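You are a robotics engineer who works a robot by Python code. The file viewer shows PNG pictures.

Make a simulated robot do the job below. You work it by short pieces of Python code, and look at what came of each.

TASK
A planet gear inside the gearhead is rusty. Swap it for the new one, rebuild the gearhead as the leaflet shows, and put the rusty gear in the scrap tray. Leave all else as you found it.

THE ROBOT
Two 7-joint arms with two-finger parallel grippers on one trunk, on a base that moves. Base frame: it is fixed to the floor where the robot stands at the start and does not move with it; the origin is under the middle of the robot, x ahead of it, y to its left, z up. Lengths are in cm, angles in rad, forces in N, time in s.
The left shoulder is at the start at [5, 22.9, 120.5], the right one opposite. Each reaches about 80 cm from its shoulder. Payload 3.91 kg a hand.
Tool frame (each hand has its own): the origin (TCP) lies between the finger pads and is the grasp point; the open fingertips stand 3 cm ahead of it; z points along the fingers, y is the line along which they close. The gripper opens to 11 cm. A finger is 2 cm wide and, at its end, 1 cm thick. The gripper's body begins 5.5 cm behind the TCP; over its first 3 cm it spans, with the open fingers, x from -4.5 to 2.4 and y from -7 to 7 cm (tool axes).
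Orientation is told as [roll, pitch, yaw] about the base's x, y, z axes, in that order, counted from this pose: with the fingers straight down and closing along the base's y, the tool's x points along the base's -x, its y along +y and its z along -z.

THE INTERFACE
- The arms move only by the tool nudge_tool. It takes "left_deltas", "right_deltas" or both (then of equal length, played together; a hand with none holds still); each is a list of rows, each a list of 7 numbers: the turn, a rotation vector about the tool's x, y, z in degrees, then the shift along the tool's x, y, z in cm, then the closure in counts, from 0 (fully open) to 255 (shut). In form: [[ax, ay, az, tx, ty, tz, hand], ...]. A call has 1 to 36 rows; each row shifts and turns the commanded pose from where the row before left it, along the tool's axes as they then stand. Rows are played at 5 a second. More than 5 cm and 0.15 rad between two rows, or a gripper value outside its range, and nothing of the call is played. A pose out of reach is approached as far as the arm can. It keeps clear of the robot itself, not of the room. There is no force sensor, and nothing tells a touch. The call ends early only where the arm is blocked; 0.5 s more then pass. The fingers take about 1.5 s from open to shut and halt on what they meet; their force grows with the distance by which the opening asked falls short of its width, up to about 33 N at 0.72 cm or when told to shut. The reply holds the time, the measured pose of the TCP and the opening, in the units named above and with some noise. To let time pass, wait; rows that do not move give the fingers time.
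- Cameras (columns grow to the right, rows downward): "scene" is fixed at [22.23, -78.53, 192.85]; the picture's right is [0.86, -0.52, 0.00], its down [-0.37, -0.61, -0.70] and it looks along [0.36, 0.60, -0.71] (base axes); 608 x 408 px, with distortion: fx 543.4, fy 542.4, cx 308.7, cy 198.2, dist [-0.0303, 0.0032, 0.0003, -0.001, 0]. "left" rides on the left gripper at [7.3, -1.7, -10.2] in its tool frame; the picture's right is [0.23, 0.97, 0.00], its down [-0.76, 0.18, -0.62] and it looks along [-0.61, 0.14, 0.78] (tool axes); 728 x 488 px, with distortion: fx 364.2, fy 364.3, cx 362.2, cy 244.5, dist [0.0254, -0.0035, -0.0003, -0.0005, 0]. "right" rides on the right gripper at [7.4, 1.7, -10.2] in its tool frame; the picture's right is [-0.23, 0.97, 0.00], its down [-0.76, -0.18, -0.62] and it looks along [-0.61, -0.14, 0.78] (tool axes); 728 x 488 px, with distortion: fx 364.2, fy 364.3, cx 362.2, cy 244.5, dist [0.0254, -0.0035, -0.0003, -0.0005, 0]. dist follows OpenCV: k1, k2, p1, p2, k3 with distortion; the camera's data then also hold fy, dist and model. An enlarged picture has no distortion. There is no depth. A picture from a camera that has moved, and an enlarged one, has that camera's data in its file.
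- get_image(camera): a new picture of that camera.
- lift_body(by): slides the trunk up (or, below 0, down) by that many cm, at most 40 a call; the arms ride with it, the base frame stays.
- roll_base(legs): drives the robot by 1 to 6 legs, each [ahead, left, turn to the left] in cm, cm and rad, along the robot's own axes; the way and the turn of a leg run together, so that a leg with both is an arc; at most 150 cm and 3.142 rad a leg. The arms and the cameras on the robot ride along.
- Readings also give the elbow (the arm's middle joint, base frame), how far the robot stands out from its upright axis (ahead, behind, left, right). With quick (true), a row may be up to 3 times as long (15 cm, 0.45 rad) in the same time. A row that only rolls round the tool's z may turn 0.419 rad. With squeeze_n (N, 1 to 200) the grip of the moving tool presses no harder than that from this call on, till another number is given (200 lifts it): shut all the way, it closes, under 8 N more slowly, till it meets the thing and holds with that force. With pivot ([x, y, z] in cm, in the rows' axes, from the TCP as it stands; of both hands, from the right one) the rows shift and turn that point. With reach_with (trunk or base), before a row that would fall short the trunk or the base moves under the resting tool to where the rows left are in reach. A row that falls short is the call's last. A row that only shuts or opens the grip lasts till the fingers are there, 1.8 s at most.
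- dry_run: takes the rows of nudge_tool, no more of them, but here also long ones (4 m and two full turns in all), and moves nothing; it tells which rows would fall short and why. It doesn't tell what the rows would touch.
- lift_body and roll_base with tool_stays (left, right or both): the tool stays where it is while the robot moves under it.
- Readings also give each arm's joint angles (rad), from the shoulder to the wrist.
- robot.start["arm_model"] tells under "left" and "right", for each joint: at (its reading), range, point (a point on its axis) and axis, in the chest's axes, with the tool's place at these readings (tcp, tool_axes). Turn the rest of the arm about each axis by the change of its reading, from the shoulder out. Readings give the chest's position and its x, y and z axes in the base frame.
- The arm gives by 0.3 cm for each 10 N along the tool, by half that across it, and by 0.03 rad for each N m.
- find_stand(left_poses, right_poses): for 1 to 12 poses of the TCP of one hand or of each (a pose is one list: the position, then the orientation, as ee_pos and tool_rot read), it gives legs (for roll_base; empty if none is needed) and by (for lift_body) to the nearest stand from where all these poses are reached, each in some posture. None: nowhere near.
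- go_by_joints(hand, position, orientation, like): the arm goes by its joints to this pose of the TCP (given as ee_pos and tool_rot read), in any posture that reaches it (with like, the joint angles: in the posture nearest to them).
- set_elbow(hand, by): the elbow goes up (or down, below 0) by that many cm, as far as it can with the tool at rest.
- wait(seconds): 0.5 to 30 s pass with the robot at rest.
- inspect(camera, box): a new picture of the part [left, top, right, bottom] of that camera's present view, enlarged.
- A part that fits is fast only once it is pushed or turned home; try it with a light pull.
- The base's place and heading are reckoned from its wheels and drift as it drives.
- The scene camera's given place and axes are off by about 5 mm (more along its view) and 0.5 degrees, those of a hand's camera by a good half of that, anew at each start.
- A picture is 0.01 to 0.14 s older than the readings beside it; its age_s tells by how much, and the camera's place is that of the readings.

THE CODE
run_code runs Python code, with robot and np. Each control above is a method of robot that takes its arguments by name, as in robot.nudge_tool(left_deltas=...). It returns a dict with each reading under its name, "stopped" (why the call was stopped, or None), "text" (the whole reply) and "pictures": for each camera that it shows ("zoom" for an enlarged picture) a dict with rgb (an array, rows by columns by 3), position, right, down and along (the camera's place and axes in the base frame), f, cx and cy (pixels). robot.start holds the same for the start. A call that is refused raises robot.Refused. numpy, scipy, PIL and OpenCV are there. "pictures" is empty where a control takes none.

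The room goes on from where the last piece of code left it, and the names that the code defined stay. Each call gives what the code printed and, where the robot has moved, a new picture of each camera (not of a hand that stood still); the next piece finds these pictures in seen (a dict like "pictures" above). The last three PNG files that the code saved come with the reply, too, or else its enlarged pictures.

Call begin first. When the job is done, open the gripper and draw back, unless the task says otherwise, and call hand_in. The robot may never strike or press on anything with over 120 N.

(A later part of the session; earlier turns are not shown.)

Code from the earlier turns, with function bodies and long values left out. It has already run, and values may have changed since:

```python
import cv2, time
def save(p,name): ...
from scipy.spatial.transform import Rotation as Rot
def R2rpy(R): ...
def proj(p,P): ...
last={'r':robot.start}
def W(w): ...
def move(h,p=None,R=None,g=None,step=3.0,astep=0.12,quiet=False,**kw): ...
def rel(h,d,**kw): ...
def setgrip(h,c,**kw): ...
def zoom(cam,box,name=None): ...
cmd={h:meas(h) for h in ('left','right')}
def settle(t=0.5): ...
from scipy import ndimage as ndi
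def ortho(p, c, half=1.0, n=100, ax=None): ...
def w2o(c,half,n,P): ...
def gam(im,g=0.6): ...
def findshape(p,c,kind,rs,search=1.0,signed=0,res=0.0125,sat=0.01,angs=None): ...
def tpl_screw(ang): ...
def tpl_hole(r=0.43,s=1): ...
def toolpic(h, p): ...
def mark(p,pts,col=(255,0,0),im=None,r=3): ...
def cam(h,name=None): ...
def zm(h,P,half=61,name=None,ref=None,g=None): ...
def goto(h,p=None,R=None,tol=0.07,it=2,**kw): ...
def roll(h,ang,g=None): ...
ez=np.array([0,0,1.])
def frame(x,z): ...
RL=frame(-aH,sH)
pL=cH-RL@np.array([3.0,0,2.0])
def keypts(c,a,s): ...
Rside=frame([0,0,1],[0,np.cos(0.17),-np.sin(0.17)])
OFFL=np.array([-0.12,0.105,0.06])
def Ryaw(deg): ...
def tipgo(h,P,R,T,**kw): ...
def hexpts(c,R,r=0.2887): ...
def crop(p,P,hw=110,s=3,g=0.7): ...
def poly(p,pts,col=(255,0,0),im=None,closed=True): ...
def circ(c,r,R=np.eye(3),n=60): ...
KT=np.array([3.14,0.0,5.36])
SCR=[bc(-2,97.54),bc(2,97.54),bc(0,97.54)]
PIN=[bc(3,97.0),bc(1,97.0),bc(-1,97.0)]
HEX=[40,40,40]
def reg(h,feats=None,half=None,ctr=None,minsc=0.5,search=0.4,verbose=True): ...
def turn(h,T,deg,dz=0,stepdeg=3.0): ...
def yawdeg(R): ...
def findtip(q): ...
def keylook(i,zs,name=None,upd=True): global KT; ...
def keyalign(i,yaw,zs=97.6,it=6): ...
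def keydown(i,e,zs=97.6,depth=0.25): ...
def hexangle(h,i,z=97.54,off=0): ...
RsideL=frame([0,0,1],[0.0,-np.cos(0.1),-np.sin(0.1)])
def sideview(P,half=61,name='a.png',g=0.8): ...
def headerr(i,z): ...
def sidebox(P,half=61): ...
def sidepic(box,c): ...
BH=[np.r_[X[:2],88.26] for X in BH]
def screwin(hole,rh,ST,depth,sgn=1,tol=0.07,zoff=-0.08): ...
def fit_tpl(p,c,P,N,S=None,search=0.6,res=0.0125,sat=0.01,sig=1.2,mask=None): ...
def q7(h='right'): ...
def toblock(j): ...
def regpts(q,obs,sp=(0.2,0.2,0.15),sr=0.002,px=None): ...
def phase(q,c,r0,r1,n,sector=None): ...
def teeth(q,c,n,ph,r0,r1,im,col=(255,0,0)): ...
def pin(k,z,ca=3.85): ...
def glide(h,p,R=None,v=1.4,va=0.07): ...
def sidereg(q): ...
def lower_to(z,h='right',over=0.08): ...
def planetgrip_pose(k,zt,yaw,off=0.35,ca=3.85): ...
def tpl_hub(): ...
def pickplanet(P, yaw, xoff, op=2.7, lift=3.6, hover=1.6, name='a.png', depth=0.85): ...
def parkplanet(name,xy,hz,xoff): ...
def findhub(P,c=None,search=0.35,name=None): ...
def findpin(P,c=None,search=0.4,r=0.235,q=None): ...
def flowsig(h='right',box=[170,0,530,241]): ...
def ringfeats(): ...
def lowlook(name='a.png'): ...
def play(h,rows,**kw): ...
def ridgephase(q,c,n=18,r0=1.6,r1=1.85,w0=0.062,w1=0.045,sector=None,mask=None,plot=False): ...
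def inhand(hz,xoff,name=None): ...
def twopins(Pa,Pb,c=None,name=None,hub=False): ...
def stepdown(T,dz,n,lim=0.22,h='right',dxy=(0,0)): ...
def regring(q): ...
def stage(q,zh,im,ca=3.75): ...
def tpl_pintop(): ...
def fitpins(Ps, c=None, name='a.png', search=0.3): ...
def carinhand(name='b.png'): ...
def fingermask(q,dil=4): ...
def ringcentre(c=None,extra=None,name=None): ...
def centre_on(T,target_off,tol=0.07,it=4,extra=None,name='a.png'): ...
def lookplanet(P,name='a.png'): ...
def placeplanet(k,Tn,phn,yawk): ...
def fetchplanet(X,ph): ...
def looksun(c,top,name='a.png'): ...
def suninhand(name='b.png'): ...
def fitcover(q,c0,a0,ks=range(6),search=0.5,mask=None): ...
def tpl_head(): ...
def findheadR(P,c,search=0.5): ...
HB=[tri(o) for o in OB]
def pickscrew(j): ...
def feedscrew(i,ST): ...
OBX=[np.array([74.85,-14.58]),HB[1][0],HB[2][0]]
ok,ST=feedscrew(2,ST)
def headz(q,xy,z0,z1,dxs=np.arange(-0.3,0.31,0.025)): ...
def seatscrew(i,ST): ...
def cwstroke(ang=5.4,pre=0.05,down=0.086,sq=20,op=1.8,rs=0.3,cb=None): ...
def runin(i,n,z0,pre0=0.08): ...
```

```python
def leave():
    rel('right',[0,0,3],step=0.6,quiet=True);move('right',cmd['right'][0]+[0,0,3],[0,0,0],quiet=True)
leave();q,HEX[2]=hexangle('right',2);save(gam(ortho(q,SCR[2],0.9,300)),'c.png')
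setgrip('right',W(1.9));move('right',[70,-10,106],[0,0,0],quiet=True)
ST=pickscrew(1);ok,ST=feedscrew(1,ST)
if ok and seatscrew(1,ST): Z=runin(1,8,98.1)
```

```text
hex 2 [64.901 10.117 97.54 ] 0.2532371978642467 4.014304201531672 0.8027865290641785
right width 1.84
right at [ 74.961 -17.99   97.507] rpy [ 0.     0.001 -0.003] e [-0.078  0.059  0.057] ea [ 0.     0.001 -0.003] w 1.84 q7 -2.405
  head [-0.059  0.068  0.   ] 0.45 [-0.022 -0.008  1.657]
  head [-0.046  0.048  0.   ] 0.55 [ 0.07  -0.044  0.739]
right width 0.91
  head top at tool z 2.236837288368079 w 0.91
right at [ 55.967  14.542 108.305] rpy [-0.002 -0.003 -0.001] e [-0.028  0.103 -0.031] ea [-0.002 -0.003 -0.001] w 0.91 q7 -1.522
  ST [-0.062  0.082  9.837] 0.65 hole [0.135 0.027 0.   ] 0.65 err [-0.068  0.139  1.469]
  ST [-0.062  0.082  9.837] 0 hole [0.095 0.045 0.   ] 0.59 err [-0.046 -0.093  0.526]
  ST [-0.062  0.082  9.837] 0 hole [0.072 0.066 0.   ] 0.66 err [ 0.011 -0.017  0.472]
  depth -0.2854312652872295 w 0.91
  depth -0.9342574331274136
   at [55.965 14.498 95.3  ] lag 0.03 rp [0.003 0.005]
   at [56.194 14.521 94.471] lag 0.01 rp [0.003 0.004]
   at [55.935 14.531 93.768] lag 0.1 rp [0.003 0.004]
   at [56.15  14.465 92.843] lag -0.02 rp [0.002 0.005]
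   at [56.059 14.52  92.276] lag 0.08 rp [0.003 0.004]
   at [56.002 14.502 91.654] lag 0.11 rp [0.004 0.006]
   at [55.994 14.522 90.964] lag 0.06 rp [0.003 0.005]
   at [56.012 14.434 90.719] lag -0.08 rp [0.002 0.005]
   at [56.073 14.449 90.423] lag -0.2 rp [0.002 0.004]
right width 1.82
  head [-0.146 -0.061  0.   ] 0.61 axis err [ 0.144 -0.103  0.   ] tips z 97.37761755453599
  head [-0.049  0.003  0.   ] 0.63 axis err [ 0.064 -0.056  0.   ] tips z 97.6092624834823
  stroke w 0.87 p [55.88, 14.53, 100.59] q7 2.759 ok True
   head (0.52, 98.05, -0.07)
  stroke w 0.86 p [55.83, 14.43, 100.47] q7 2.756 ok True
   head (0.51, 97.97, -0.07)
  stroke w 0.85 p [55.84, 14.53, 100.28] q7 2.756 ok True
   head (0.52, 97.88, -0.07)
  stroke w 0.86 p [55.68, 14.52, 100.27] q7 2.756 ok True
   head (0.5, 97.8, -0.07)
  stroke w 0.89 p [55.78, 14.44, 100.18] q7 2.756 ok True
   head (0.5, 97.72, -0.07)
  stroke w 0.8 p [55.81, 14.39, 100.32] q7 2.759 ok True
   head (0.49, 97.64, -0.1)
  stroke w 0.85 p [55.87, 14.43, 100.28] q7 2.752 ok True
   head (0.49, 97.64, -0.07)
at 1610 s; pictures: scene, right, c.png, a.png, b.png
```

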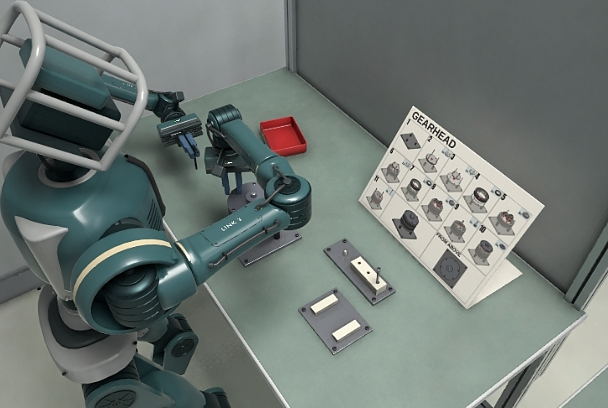

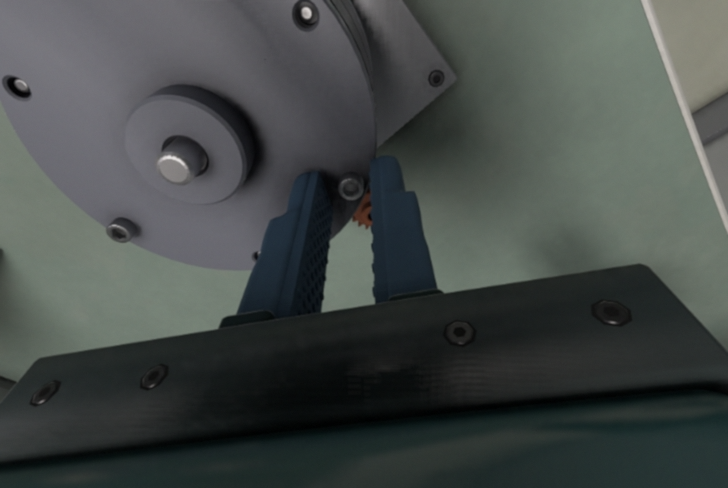

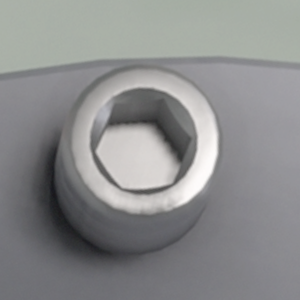

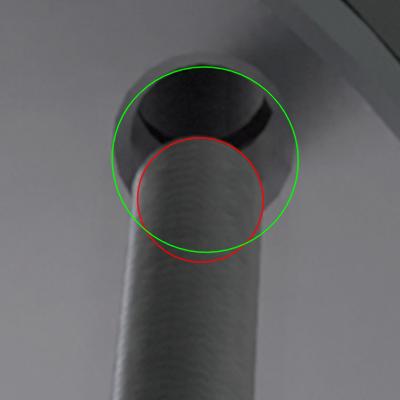

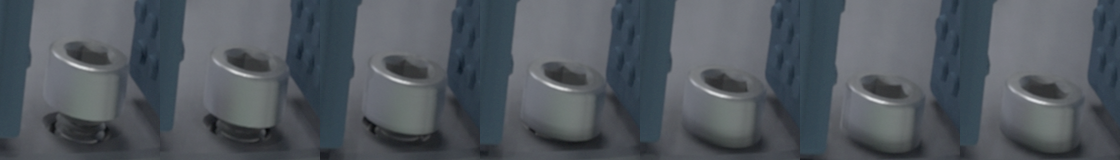

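```python
leave();q,HEX[1]=hexangle('right',1)
setgrip('right',W(1.9));move('right',[70,-10,106],[0,0,0],quiet=True)
ST=pickscrew(2);ok,ST=feedscrew(0,ST)
if ok and seatscrew(0,ST):
    Z=runin(0,8,98.1);leave();setgrip('right',0);c=goto('right',[57.5,9.6,107],[0,0,0],it=0);ims=[]
    for i in range(3):
        q,HEX[i]=hexangle('right',i);ims.append(gam(ortho(q,SCR[i],0.9,300)))
    save(np.hstack(ims),'c.png')
```

```text
hex 1 [55.793 14.467 97.54 ] 0.25311346631049936 42.70695611191937 0.8411233425140381
right width 1.85
right at [ 75.159 -21.138  97.44 ] rpy [ 0.002  0.003 -0.002] e [-0.006  0.061 -0.01 ] ea [ 0.002  0.003 -0.002] w 1.85 q7 -2.47
  head [-0.243 -0.003  0.   ] 0.43 [0.23  0.068 1.59 ]
  head [-0.052  0.007  0.   ] 0.58 [ 0.025 -0.031  0.853]
right width 0.87
  head top at tool z 2.303201039049398 w 0.88
right at [ 56.685   4.357 108.501] rpy [-0.004 -0.004  0.009] e [ 0.016 -0.059  0.098] ea [-0.004 -0.004  0.009] w 0.88 q7 -1.553
  ST [-0.105 -0.166  9.903] 0.86 hole [ 0.074 -0.129  0.   ] 0.62 err [ 0.093 -0.137  1.599]
  ST [-0.105 -0.166  9.903] 0 hole [ 0.065 -0.061  0.   ] 0.65 err [ 0.082 -0.021  0.511]
  ST [-0.105 -0.166  9.903] 0 hole [ 0.054 -0.104  0.   ] 0.68 err [-0.011  0.036  0.543]
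  depth -0.3057280546274086 w 0.88
  depth -1.0198745486633243
   at [56.769  4.298 95.136] lag -0.04 rp [-0.004 -0.005]
   at [56.73   4.288 94.387] lag 0.01 rp [-0.003 -0.005]
   at [56.75   4.191 93.565] lag -0.02 rp [-0.003 -0.006]
   at [56.753  4.036 92.87 ] lag 0.09 rp [-0.003 -0.005]
   at [56.754  4.045 92.198] lag -0.02 rp [-0.004 -0.005]
   at [56.777  4.142 91.674] lag 0.12 rp [-0.003 -0.005]
   at [56.794  4.106 90.89 ] lag -0.01 rp [-0.003 -0.005]
   at [56.739  4.095 90.799] lag 0.08 rp [-0.001 -0.005]
   at [56.78   4.087 90.638] lag 0.09 rp [-0.    -0.004]
right width 1.79
  head [-0.119 -0.186  0.   ] 0.45 axis err [ 0.019 -0.088  0.   ] tips z 97.51527013213739
  head [-0.121 -0.207  0.   ] 0.41 axis err [0.1   0.054 0.   ] tips z 97.56040556955116
  stroke w 0.85 p [56.51, 4.29, 100.45] q7 2.756 ok True
   head (0.67, 98.05, -0.02)
  stroke w 0.87 p [56.55, 4.32, 100.48] q7 2.756 ok True
   head (0.68, 97.96, -0.02)
  stroke w 0.9 p [56.49, 4.28, 100.39] q7 2.752 ok True
   head (0.68, 97.87, -0.02)
  stroke w 0.89 p [56.51, 4.31, 100.28] q7 2.754 ok True
   head (0.69, 97.8, -0.02)
  stroke w 0.9 p [56.54, 4.3, 100.19] q7 2.759 ok True
   head (0.68, 97.7, -0.02)
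  stroke w 0.88 p [56.6, 4.43, 100.16] q7 2.754 ok True
   head (0.69, 97.63, -0.02)
  stroke w 0.9 p [56.53, 4.28, 100.2] q7 2.752 ok True
   head (0.67, 97.63, -0.02)
right width 10.97
right at [ 57.462   9.668 107.242] rpy [-0.003 -0.004  0.005] e [-0.038  0.068  0.242] ea [-0.003 -0.004  0.005] w 10.97 q7 -1.566
hex 0 [56.641  4.346 97.54 ] 0.2573488380822646 1.2611482017827103 0.7832233309745789
hex 1 [55.912 14.373 97.54 ] 0.25318099836307273 42.787569463689294 0.8768086433410645
hex 2 [64.92   9.962 97.54 ] 0.2520680231777816 13.754573099577938 0.6932839155197144
at 1751 s; pictures: scene, right, a.png, b.png, c.png
```

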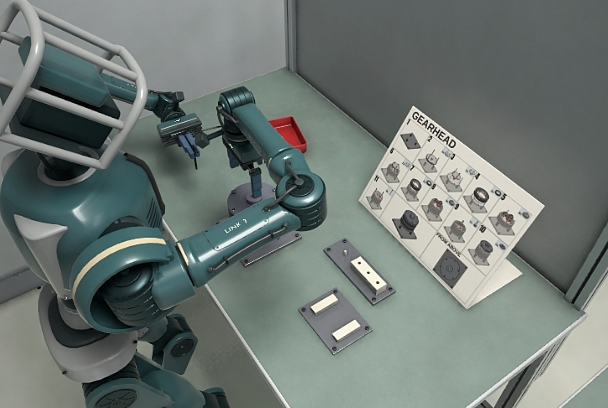

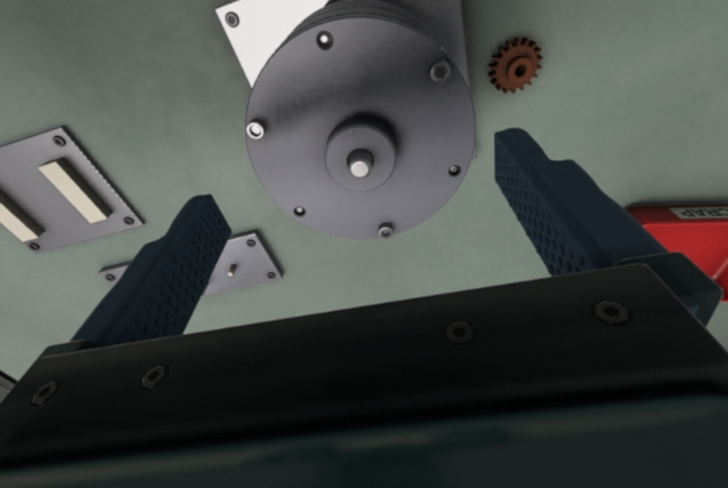

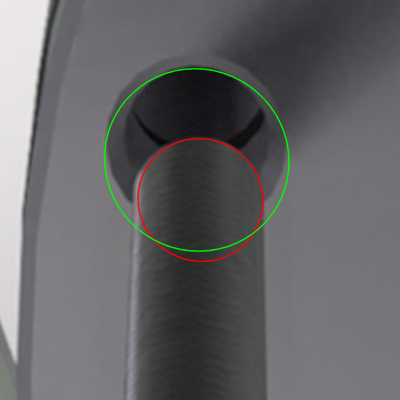

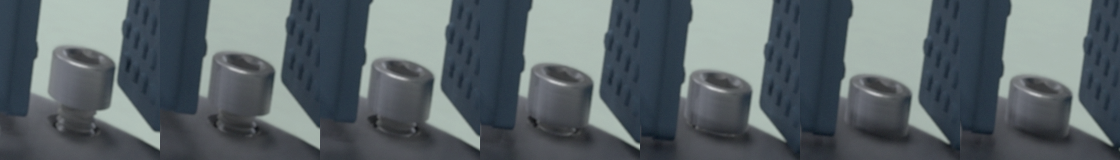

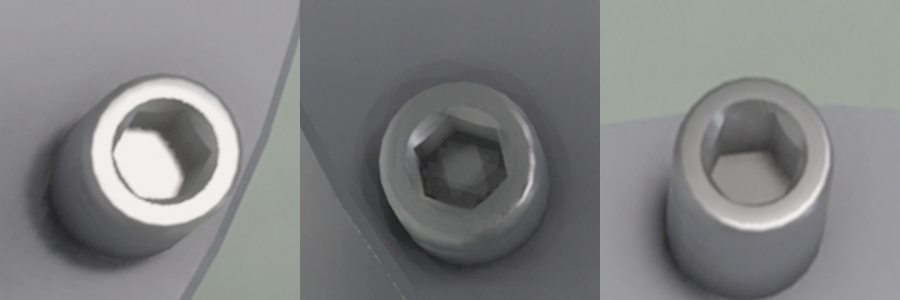

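```python
move('right',[59,-14,110],[0,0,0],quiet=True);move('right',[59,-16,108],Rside,quiet=True);cr=goto('right',[58.5,-10,100],Rside,it=0)
move('left',[56,30,112],RsideL,quiet=True);move('left',[58,24,112],Ryaw(0),quiet=True)
def readhex(i,yaw):
    tipgo('left',SCR[i]+OFFL+[0,0,6],Ryaw(yaw),KT,it=0);tipgo('left',SCR[i]+OFFL+[0,0,3.2],Ryaw(yaw),KT+[0.6,0,0]*0 if False else KT,it=0)
    c=cam('left');P=SCR[i]+OFFL;q=zm('left',P,61,None,c);X,r,a,s=findshape(q,P,'h',[0.25,0.265],0.4);a=np.degrees(a)%60
    print('hex',i,X,r,a,s);im=gam(ortho(q,X,0.6,300))
    for k in range(6):
        u=[w2o(X,0.6,300,X+0.3*np.array([np.cos(np.radians(a+30+60*j)),np.sin(np.radians(a+30+60*j)),0])) for j in (k,k+1)]
        cv2.line(im,tuple(int(round(v)) for v in u[0]),tuple(int(round(v)) for v in u[1]),(255,0,0),1)
    save(im,'c.png');return a
move('left',[60,10,112],Ryaw(60),quiet=True)
HEX[0]=readhex(0,90)
yaw=90+((HEX[0]+30-90+30)%60-30);print('yaw',yaw)
e=keyalign(0,yaw,it=4);e=keydown(0,e,depth=0.33)
```

```text
right at [ 58.633 -10.032 100.202] rpy [ 0.003  1.395 -1.561] e [ 0.133 -0.032  0.202] ea [-0.006 -0.001  0.007] w 10.97 q7 -1.808
left at [ 56.474   7.583 108.913] rpy [-0.    -0.003  1.57 ] e [-0.053 -0.096 -0.047] ea [ 0.003 -0.    -0.001] w 0.38 q7 -0.075
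left at [ 56.439   7.538 106.056] rpy [ 0.001 -0.002  1.57 ] e [-0.088 -0.14  -0.104] ea [ 0.002  0.001 -0.001] w 0.38 q7 -0.065
hex 0 [56.528  4.307 97.6  ] 0.2489421807018064 1.6948450402810429 0.8095541596412659
yaw 91.69484504028104
left at [ 56.413   7.676 104.236] rpy [ 0.001 -0.002  1.605] e [-0.021 -0.     0.016] ea [0.002 0.001 0.005] w 0.38 q7 -0.024
  KT [ 3.314 -0.056  5.36 ] 0.72 head [-0.093  0.022  0.12 ] 0.81 err [ 0.    -0.06   1.208]
  KT [ 3.314 -0.056  5.36 ] 0 head [-0.161  0.022  0.12 ] 0.81 err [-0.007 -0.059  0.379]
  KT [ 3.314 -0.056  5.36 ] 0 head [-0.101  0.004  0.12 ] 0.83 err [0.057 0.039 0.373]
  KT [ 3.314 -0.056  5.36 ] 0 head [-0.105  0.004  0.12 ] 0.83 err [0.051 0.029 0.373]
  KT [ 3.314 -0.056  5.36 ] 0 head [-0.178 -0.067  0.12 ] 0.81 err [-0.008 -0.068  0.374]
  KT [ 3.314 -0.056  5.36 ] 0 head [-0.057  0.004  0.12 ] 0.83 err [0.041 0.046 0.288]
  KT [ 3.314 -0.056  5.36 ] 0 head [-0.088 -0.03   0.12 ] 0.84 err [ 0.005 -0.022 -0.052]
at 1779 s; pictures: scene, right, left, c.png, a.png, b.png
```

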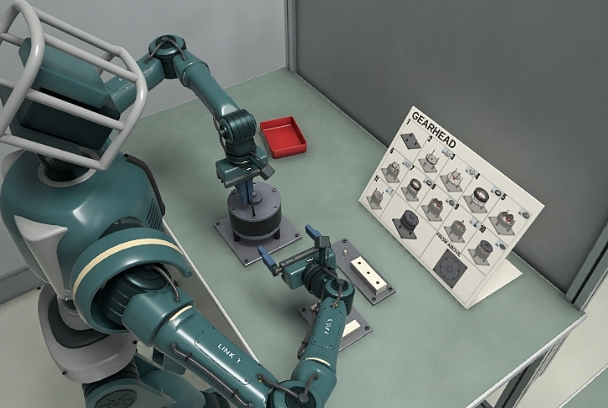

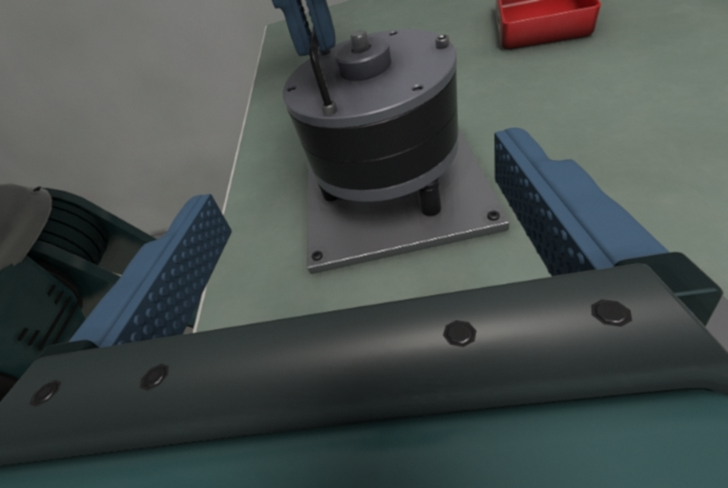

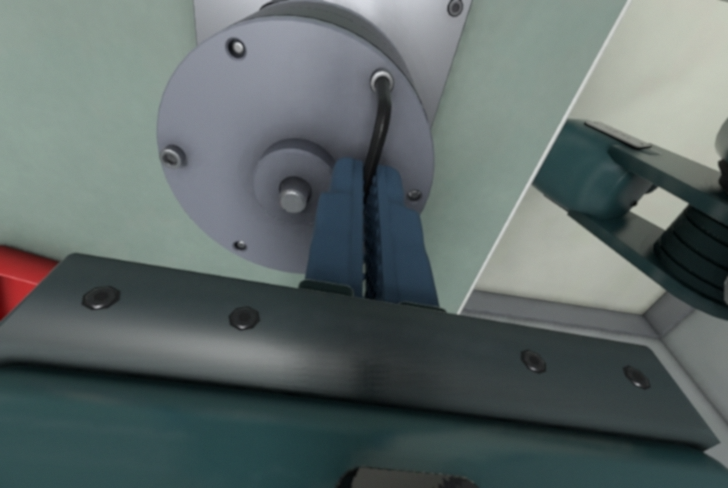

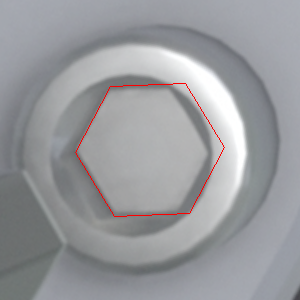

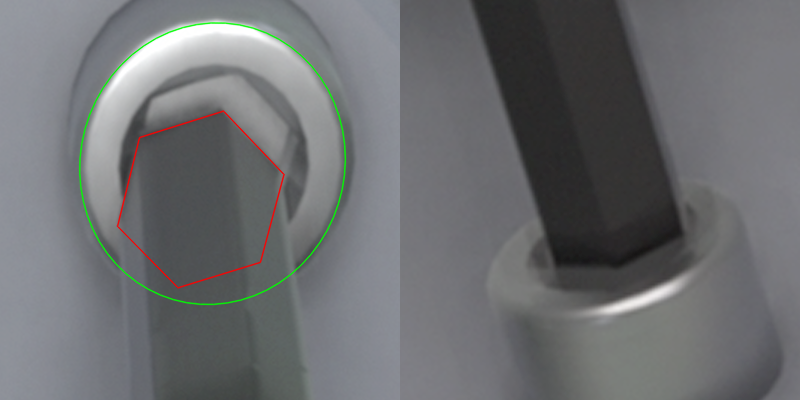

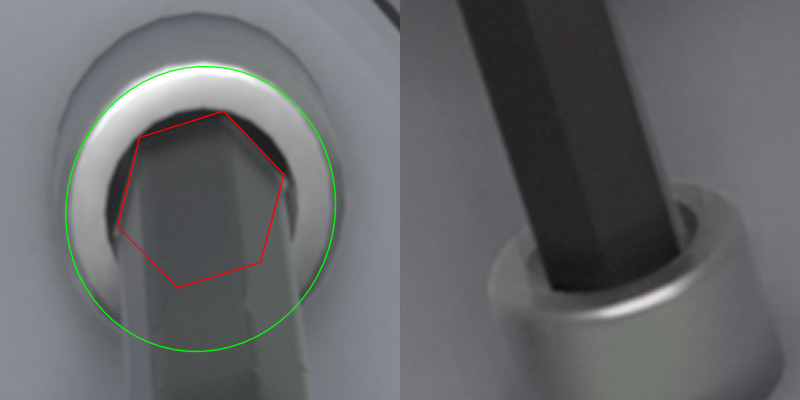

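```python
print(cmd['left'][0]+cmd['left'][1]@KT-OFFL-SCR[0])
turn('left',KT,3);turn('left',KT,-5,dz=-0.08);turn('left',KT,2);settle();e,c=keylook(0,97.6,'a.png',upd=False)
cr=cam('right');q=zm('right',SCR[0]+[0,1,2.2],75,None,cr);im=gam(q['rgb'],0.6)
t=c['hp']+c['hR']@KT-OFFL
poly(q,[t,t+[0,0,3.3],t+[0,0,3.3]-c['hR'][:,0]*9],im=im,closed=False);save(im,'b.png')
```

```text
[-0.056 -0.132 -0.207]
  KT [ 3.314 -0.056  5.36 ] 0 head [-0.083 -0.008  0.12 ] 0.85 err [ 0.006 -0.024 -0.027]
at 1782 s; pictures: scene, a.png, b.png
```

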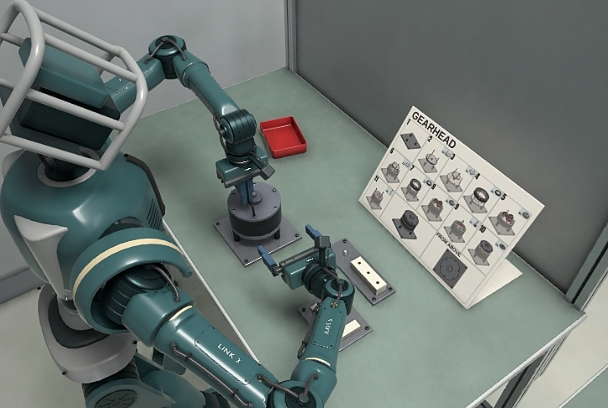

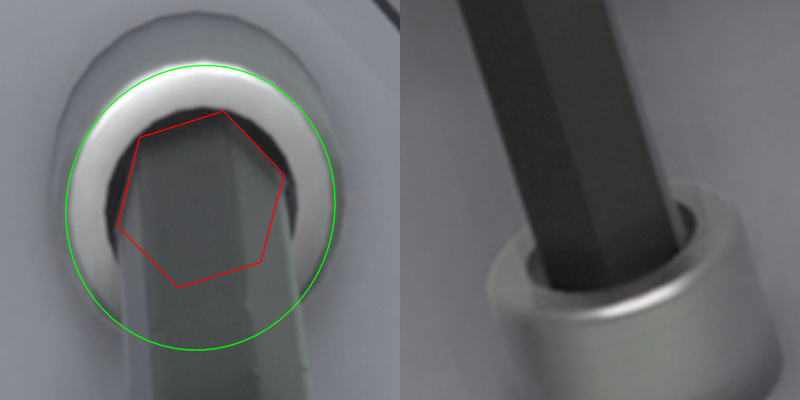

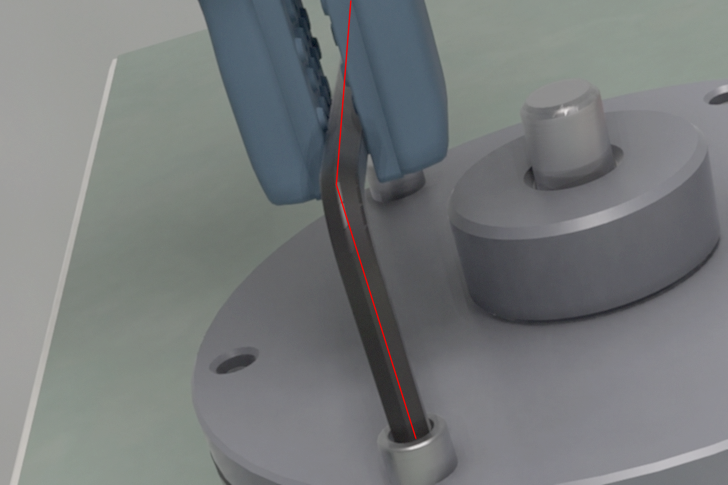

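```python
rel('left',[0,0,0.9],step=0.2,quiet=True);rel('left',[0,0,0.8],quiet=True)
cl=tipgo('left',SCR[0]+OFFL+[0,0,1.2],Ryaw(0),KT,it=1)
cr=cam('right');q=zm('right',SCR[0]+[3.5,0,2.5],130,None,cr)
obs=[]
for P in PIN:
    X,s=fit_tpl(q,P,*tpl_hole(),search=0.5);print(X-P,s)
    if s>0.45: obs.append((P,proj(q,X)[0]))
q2=regpts(q,obs) if len(obs)>1 else q
clr,_=reg('left',feats=[(P,tpl_hole()) for P in PIN]+[(SCR[i],tpl_screw(np.radians(HEX[i]))) for i in (1,2)])
def keyline(c,KT,pitch=0):
    Rp=Rot.from_rotvec([0,pitch,0]).as_matrix();return [c['hp']+c['hR']@(KT+Rp@np.array(v)) for v in ([0,0,0],[0,0,-3.3],[-9.15,0,-3.3])]
im=gam(q['rgb'],0.6);poly(q2,keyline(clr,KT),im=im,closed=False)
poly(q2,[clr['hp']+clr['hR']@np.array(v) for v in ([1,-1.2,0],[1,-1.2,3],[-1,-1.2,3],[-1,-1.2,0])],(0,255,0),im,False);poly(q2,circ(np.r_[SCR[0][:2],97.6],0.46),(0,255,0),im)
save(im,'a.png')
qq=dict(q2);Pk=clr['hp']+clr['hR']@np.array([-1.0,0,3.5]);o=gam(ortho(q2,Pk,5.5,880,ax=(-clr['hR'][:,0],clr['hR'][:,2])),0.6)
for k in range(-5,6): o[int(440+k*80),::5]=(255,0,0);o[::5,int(440+k*80)]=(255,0,0)
save(o[160:760],'b.png')
```

```text
left at [ 59.906   4.489 104.081] rpy [-0.001  0.003 -0.005] e [ 0.043 -0.087 -0.079] ea [-0.001  0.003 -0.005] w 0.38 q7 -1.7
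[-0.084  0.184  0.   ] 0.4819580614566803
[-0.047  0.309  0.   ] 0.5238597393035889
[0.013 0.172 0.   ] 0.5339222550392151
  regpts [-0.01   0.039 -0.092] [-0.001  0.    -0.002] rms 0.54
  reg left n 3 [0.69, 0.5, 0.26, 0.67, 0.66] shift [ 0.033  0.093 -0.017] rms 1.88
at 1789 s; pictures: scene, left, a.png, b.png
```

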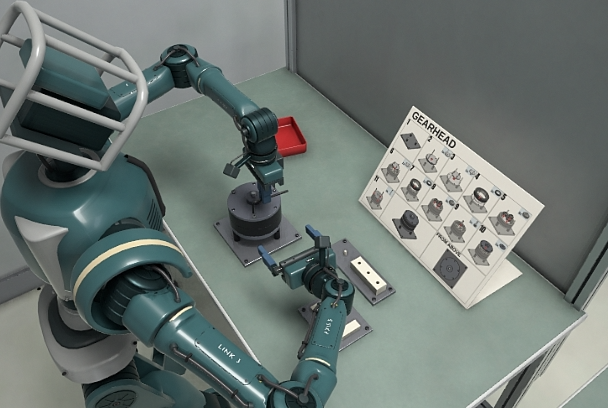

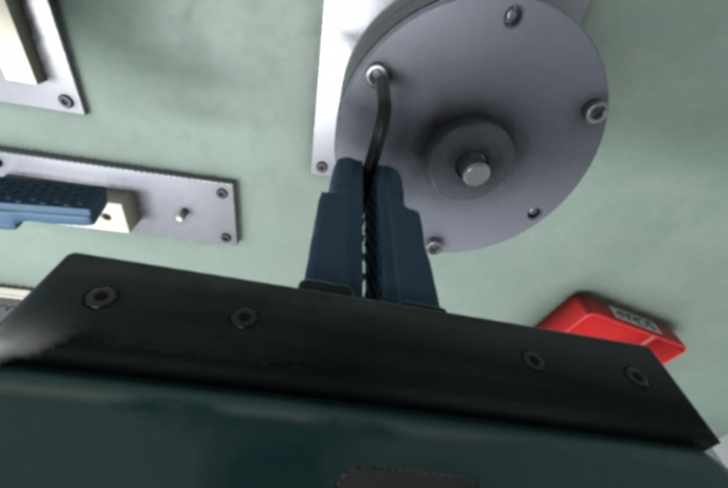

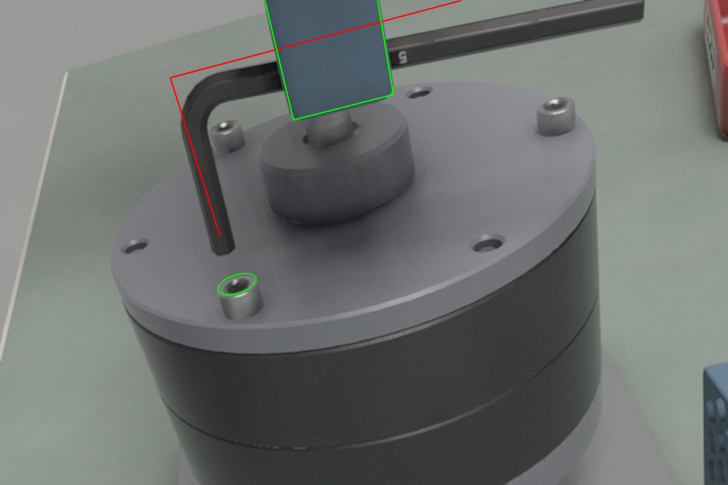

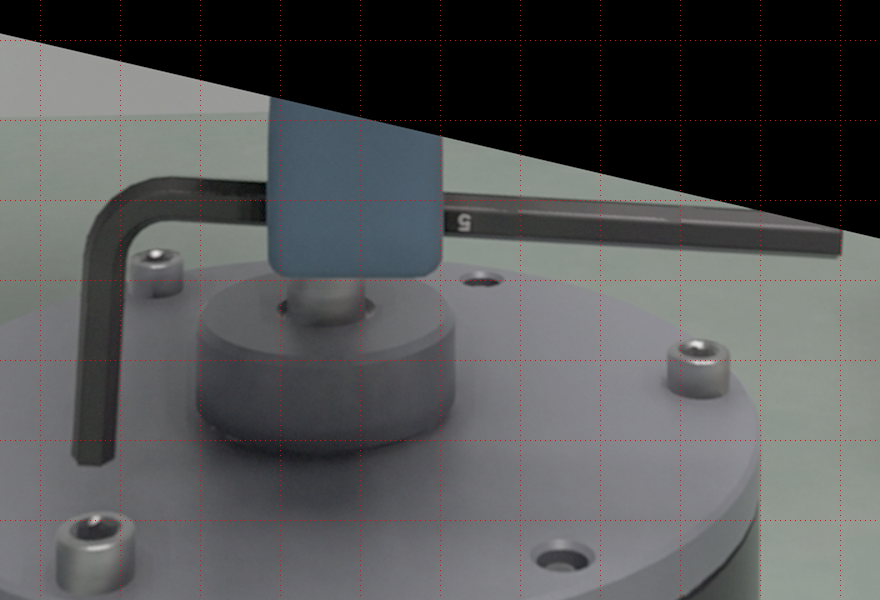

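```python
pt=np.radians(3.35);KL=(np.array([3.15,-0.02,2.44]),np.array([-np.cos(pt),0,np.sin(pt)]),np.array([np.sin(pt),0,np.cos(pt)]))
glide('left',cmd['left'][0]+[0,0,7])
move('right',[59,-18,110],Rside,quiet=True);setgrip('right',W(2.2),squeeze_n=200)
glide('left',pL,RL);cl=goto('left',pL,RL,it=1)
def keyworld(c,K): return c['hp']+c['hR']@K[0],c['hR']@K[1],c['hR']@K[2]
def rightgrasp(kw):
    kc_,a_,s_=kw;R=frame(-a_,np.cos(np.pi/6)*np.cross(a_,s_)-0.5*s_);return kc_-R@np.array([6.2,0,2.42]),R
kw=keyworld(cl,KL);pR,RR=rightgrasp(kw);print(pR,R2rpy(RR))
move('right',pR-9*RR[:,2],RR,quiet=True);cr=goto('right',pR-2.0*RR[:,2],RR,step=1.2,it=1);cl=cam('left');kw=keyworld(cl,KL)
def handview(kw,cl,cr,name='a.png'):
    q1=zm('left',kw[0]+3*kw[1]+kw[2],130,None,cl);q2=zm('right',kw[0]+3*kw[1],170,None,cr)
    save(np.hstack([mark(q1,keypts(*kw),im=gam(q1['rgb'])),mark(q2,keypts(*kw),im=gam(q2['rgb']))]),name)
handview(kw,cl,cr)
```

```text
right width 2.22
left at [ 58.037   1.696 114.153] rpy [-1.051  0.001 -0.001] e [ 0.037 -0.036  0.153] ea [-0.003  0.001 -0.001] w 0.38 q7 -1.963
[ 61.     -2.839 113.991] [ 1.043  0.031 -0.052]
right at [ 60.939  -4.605 115.011] rpy [ 1.039  0.029 -0.05 ] e [-0.002 -0.039  0.013] ea [-0.004 -0.001  0.002] w 2.22 q7 -2.171
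at 1807 s; pictures: scene, right, left, a.png
```

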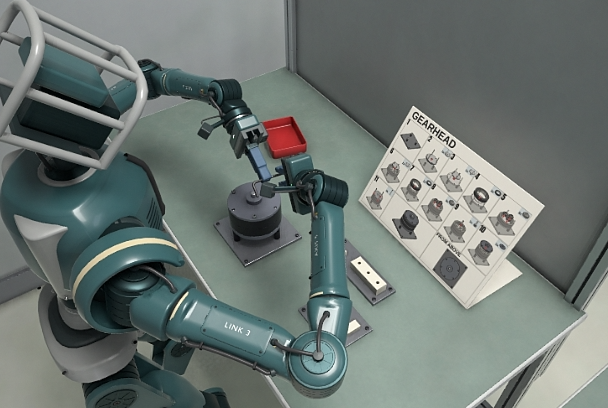

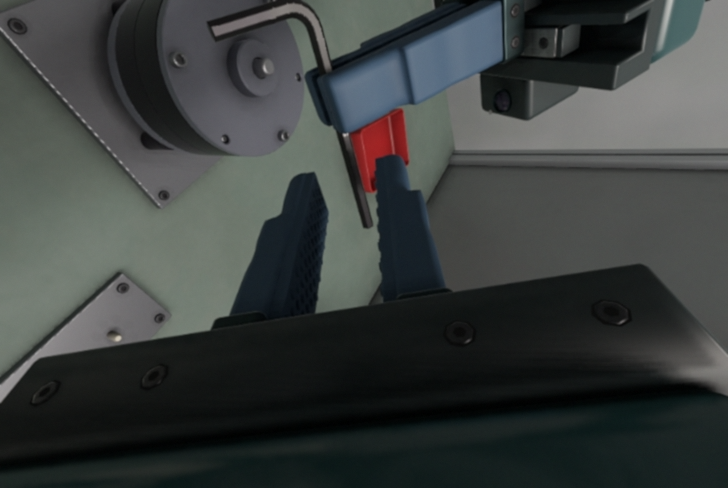

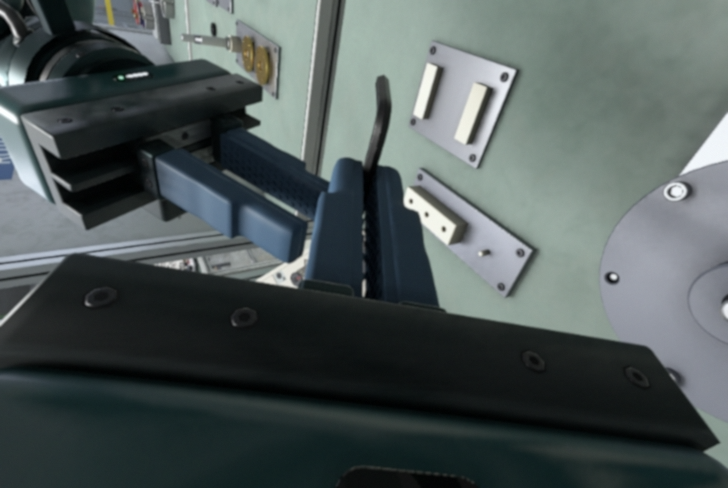

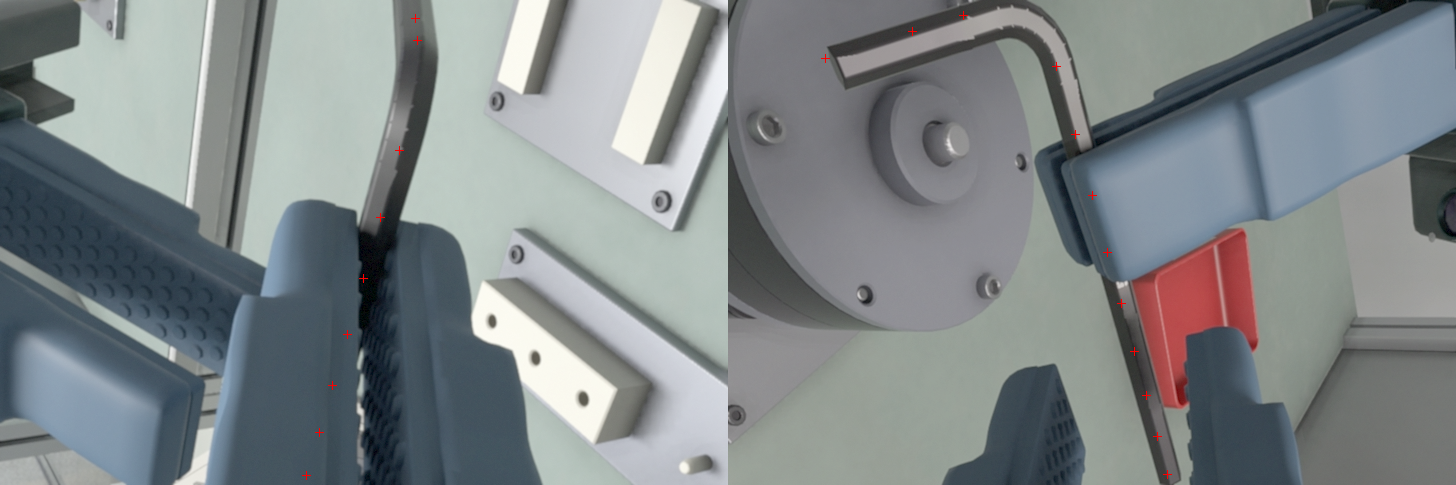

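```python
pR,RR=rightgrasp(kw);cr=goto('right',pR+0.1*kw[1],RR,step=0.5,it=1)
setgrip('right',255);settle()
if last['r']['right_gripper_width']>0.3:
    setgrip('left',W(2.0));settle();cr=cam('right');cl=cam('left')
    # key in the right hand, read from its own camera
    q=toolpic('right',zoom('right',[160,0,440,188]));im=gam(q['rgb'])
    K0=(np.array([6.2,0,2.42]),np.array([-1.,0,0]),np.array([0,-0.866,-0.5]));mark(q,keypts(*K0),im=im);save(im,'b.png')
    kw=keyworld(cr,K0);RL2=frame(-kw[1],kw[2]);pL2=kw[0]-RL2@np.array([3.05,0,1.9])
    cl=goto('left',pL2,RL2,step=0.3,it=1);handview(keyworld(cam('right'),K0),cl,cam('right'))
```

```text
right at [ 61.134  -2.914 113.973] rpy [ 1.047  0.025 -0.048] e [ 0.029 -0.075 -0.015] ea [ 0.004 -0.006  0.004] w 2.22 q7 -2.152
right width 0.43
left width 1.97
left at [ 58.257   0.997 113.649] rpy [-1.047  0.022 -0.047] e [ 0.093  0.023 -0.135] ea [ 0.001 -0.003  0.001] w 1.97 q7 -2.021
at 1815 s; pictures: scene, right, left, b.png, a.png
```

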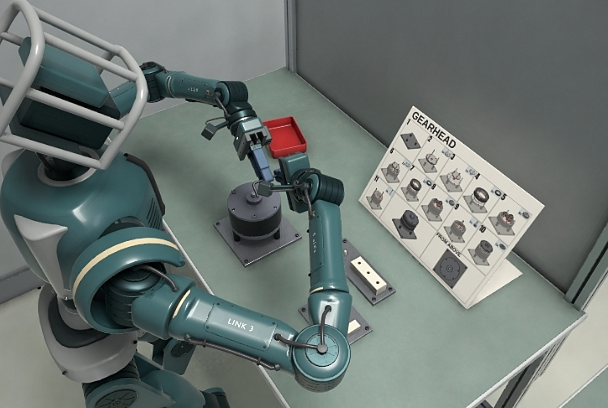

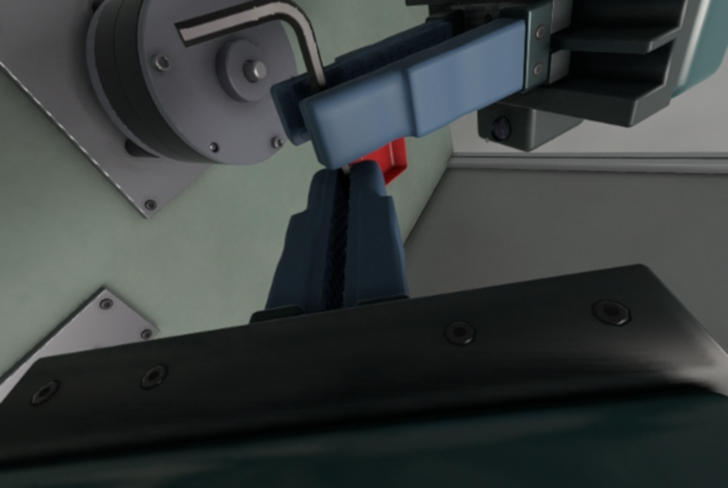

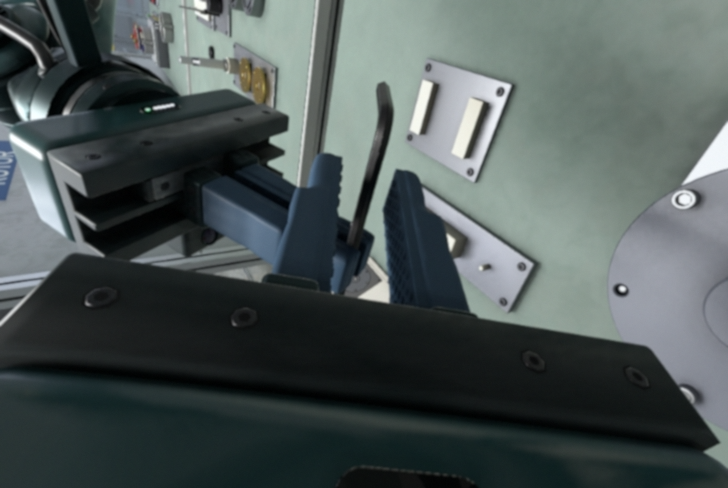

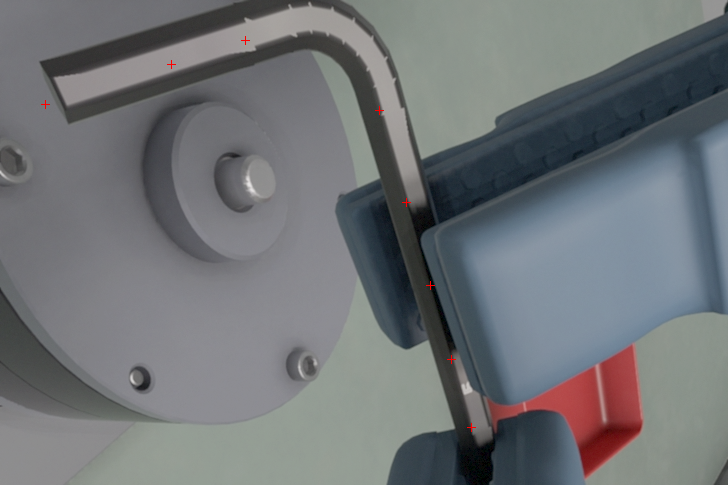

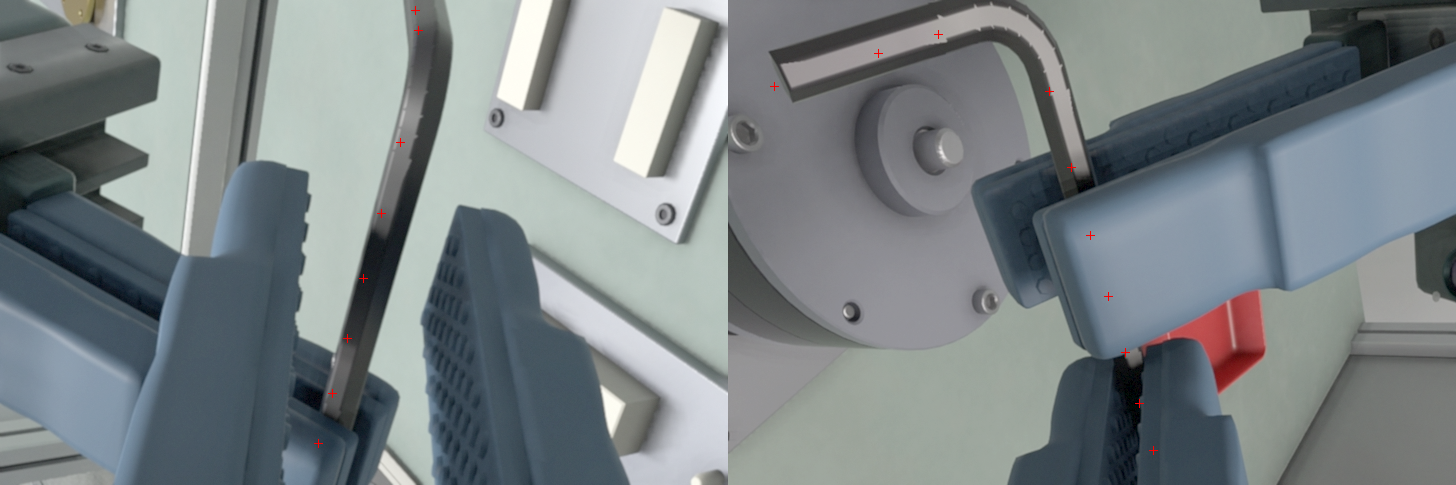

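```python
import inspect as _i
r=setgrip('left',255)
print({k:(np.round(v,3) if not isinstance(v,(str,dict,type(None))) else '...') for k,v in last.items()} if isinstance(last,dict) else last)
```

```text
left width 0.4
{'r': '...'}
at 1816 s; pictures: scene, left
```

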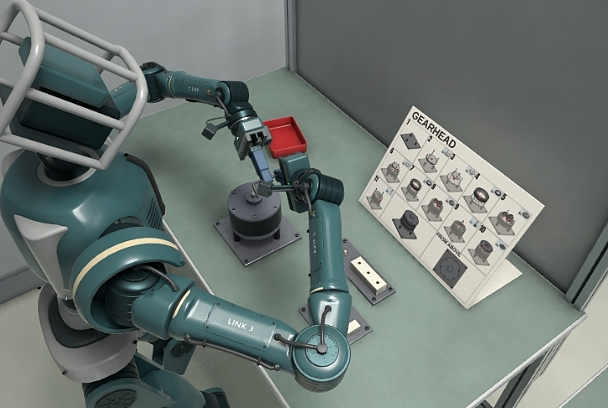

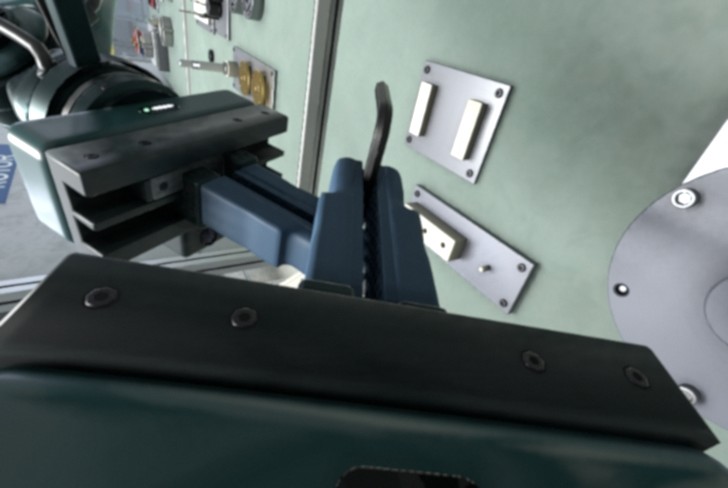

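```python
setgrip('right',W(2.0))
rel('right',-8*cmd['right'][1][:,2],step=1.5)
settle()
print(last['r']['left_gripper_width'])
KT=np.array([3.2,0,5.15])
c=cam('left');t=c['hp']+c['hR']@KT;q=zm('left',t,61,None,c)
K2,s=findtip(q);print(K2,s)
a=crop(q,t,hw=150,s=2);ia=poly(a,hexpts(c['hp']+c['hR']@K2,c['hR']));save(ia,'a.png')
print(R2rpy(c['hR']),c['hp'],yawdeg(c['hR']))
```

```text
right width 2.01
right p [ 60.94  -9.67 117.89] rpy [ 1.051  0.032 -0.048] err [ 0.07   0.077 -0.125] aerr [0.008 0.001 0.004] w 2.01 q [ 1.361  1.08  -1.096  1.988 -0.89   1.031 -2.267]
0.4
[ 3.184 -0.042  5.15 ] 0.8791558146476746
[-1.047  0.023 -0.057] [ 58.244   0.929 113.701] -3.241002585214
at 1819 s; pictures: scene, right, a.png
```

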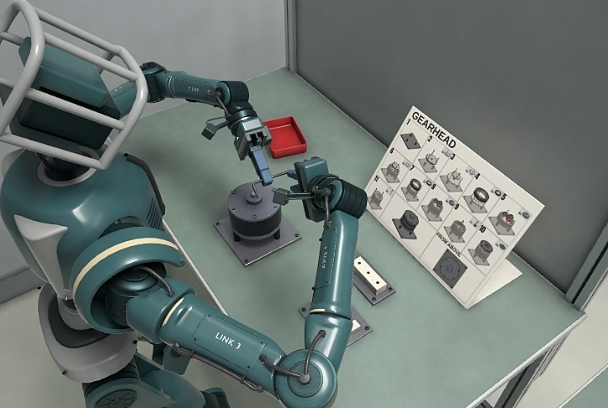

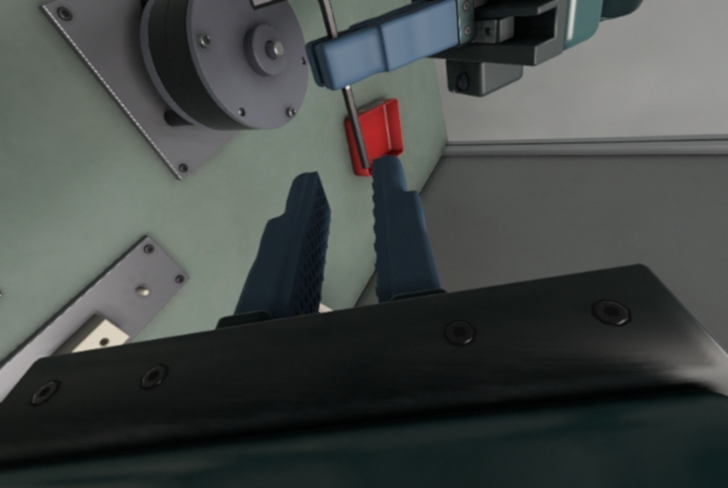

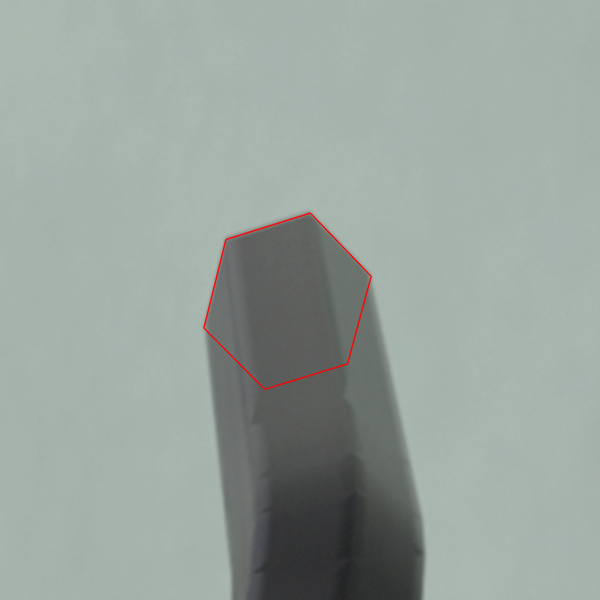

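```python
KT=K2.copy()
move('right',[59,-16,108],Rside,g=0,quiet=True)
move('left',[58,3,113],Ryaw(0),quiet=True,step=2)
goto('right',[58.5,-10,100],Rside,it=0)
top=SCR[0]+OFFL
c=tipgo('left',top+[0,0,2.0],Ryaw(0),KT,it=1)
cr=cam('right');t=c['hp']+c['hR']@KT-OFFL
q=zm('right',t+[0,0,0.5],100,None,cr)
save(mark(q,[t,t+[0.29,0,0],t-[0.29,0,0],t+[0,0,3.3],SCR[0]+[0,0,0.06]],im=gam(q['rgb'])),'a.png')
```

```text
right at [ 58.56   -9.946 100.028] rpy [ 0.013  1.404 -1.556] e [0.06  0.054 0.028] ea [ 0.003 -0.002  0.002] w 10.97 q7 -1.778
left at [ 59.703   4.574 104.791] rpy [-0.003  0.002 -0.004] e [-0.031  0.011  0.041] ea [-0.003  0.002 -0.004] w 0.4 q7 -1.698
at 1828 s; pictures: scene, right, left, a.png
```

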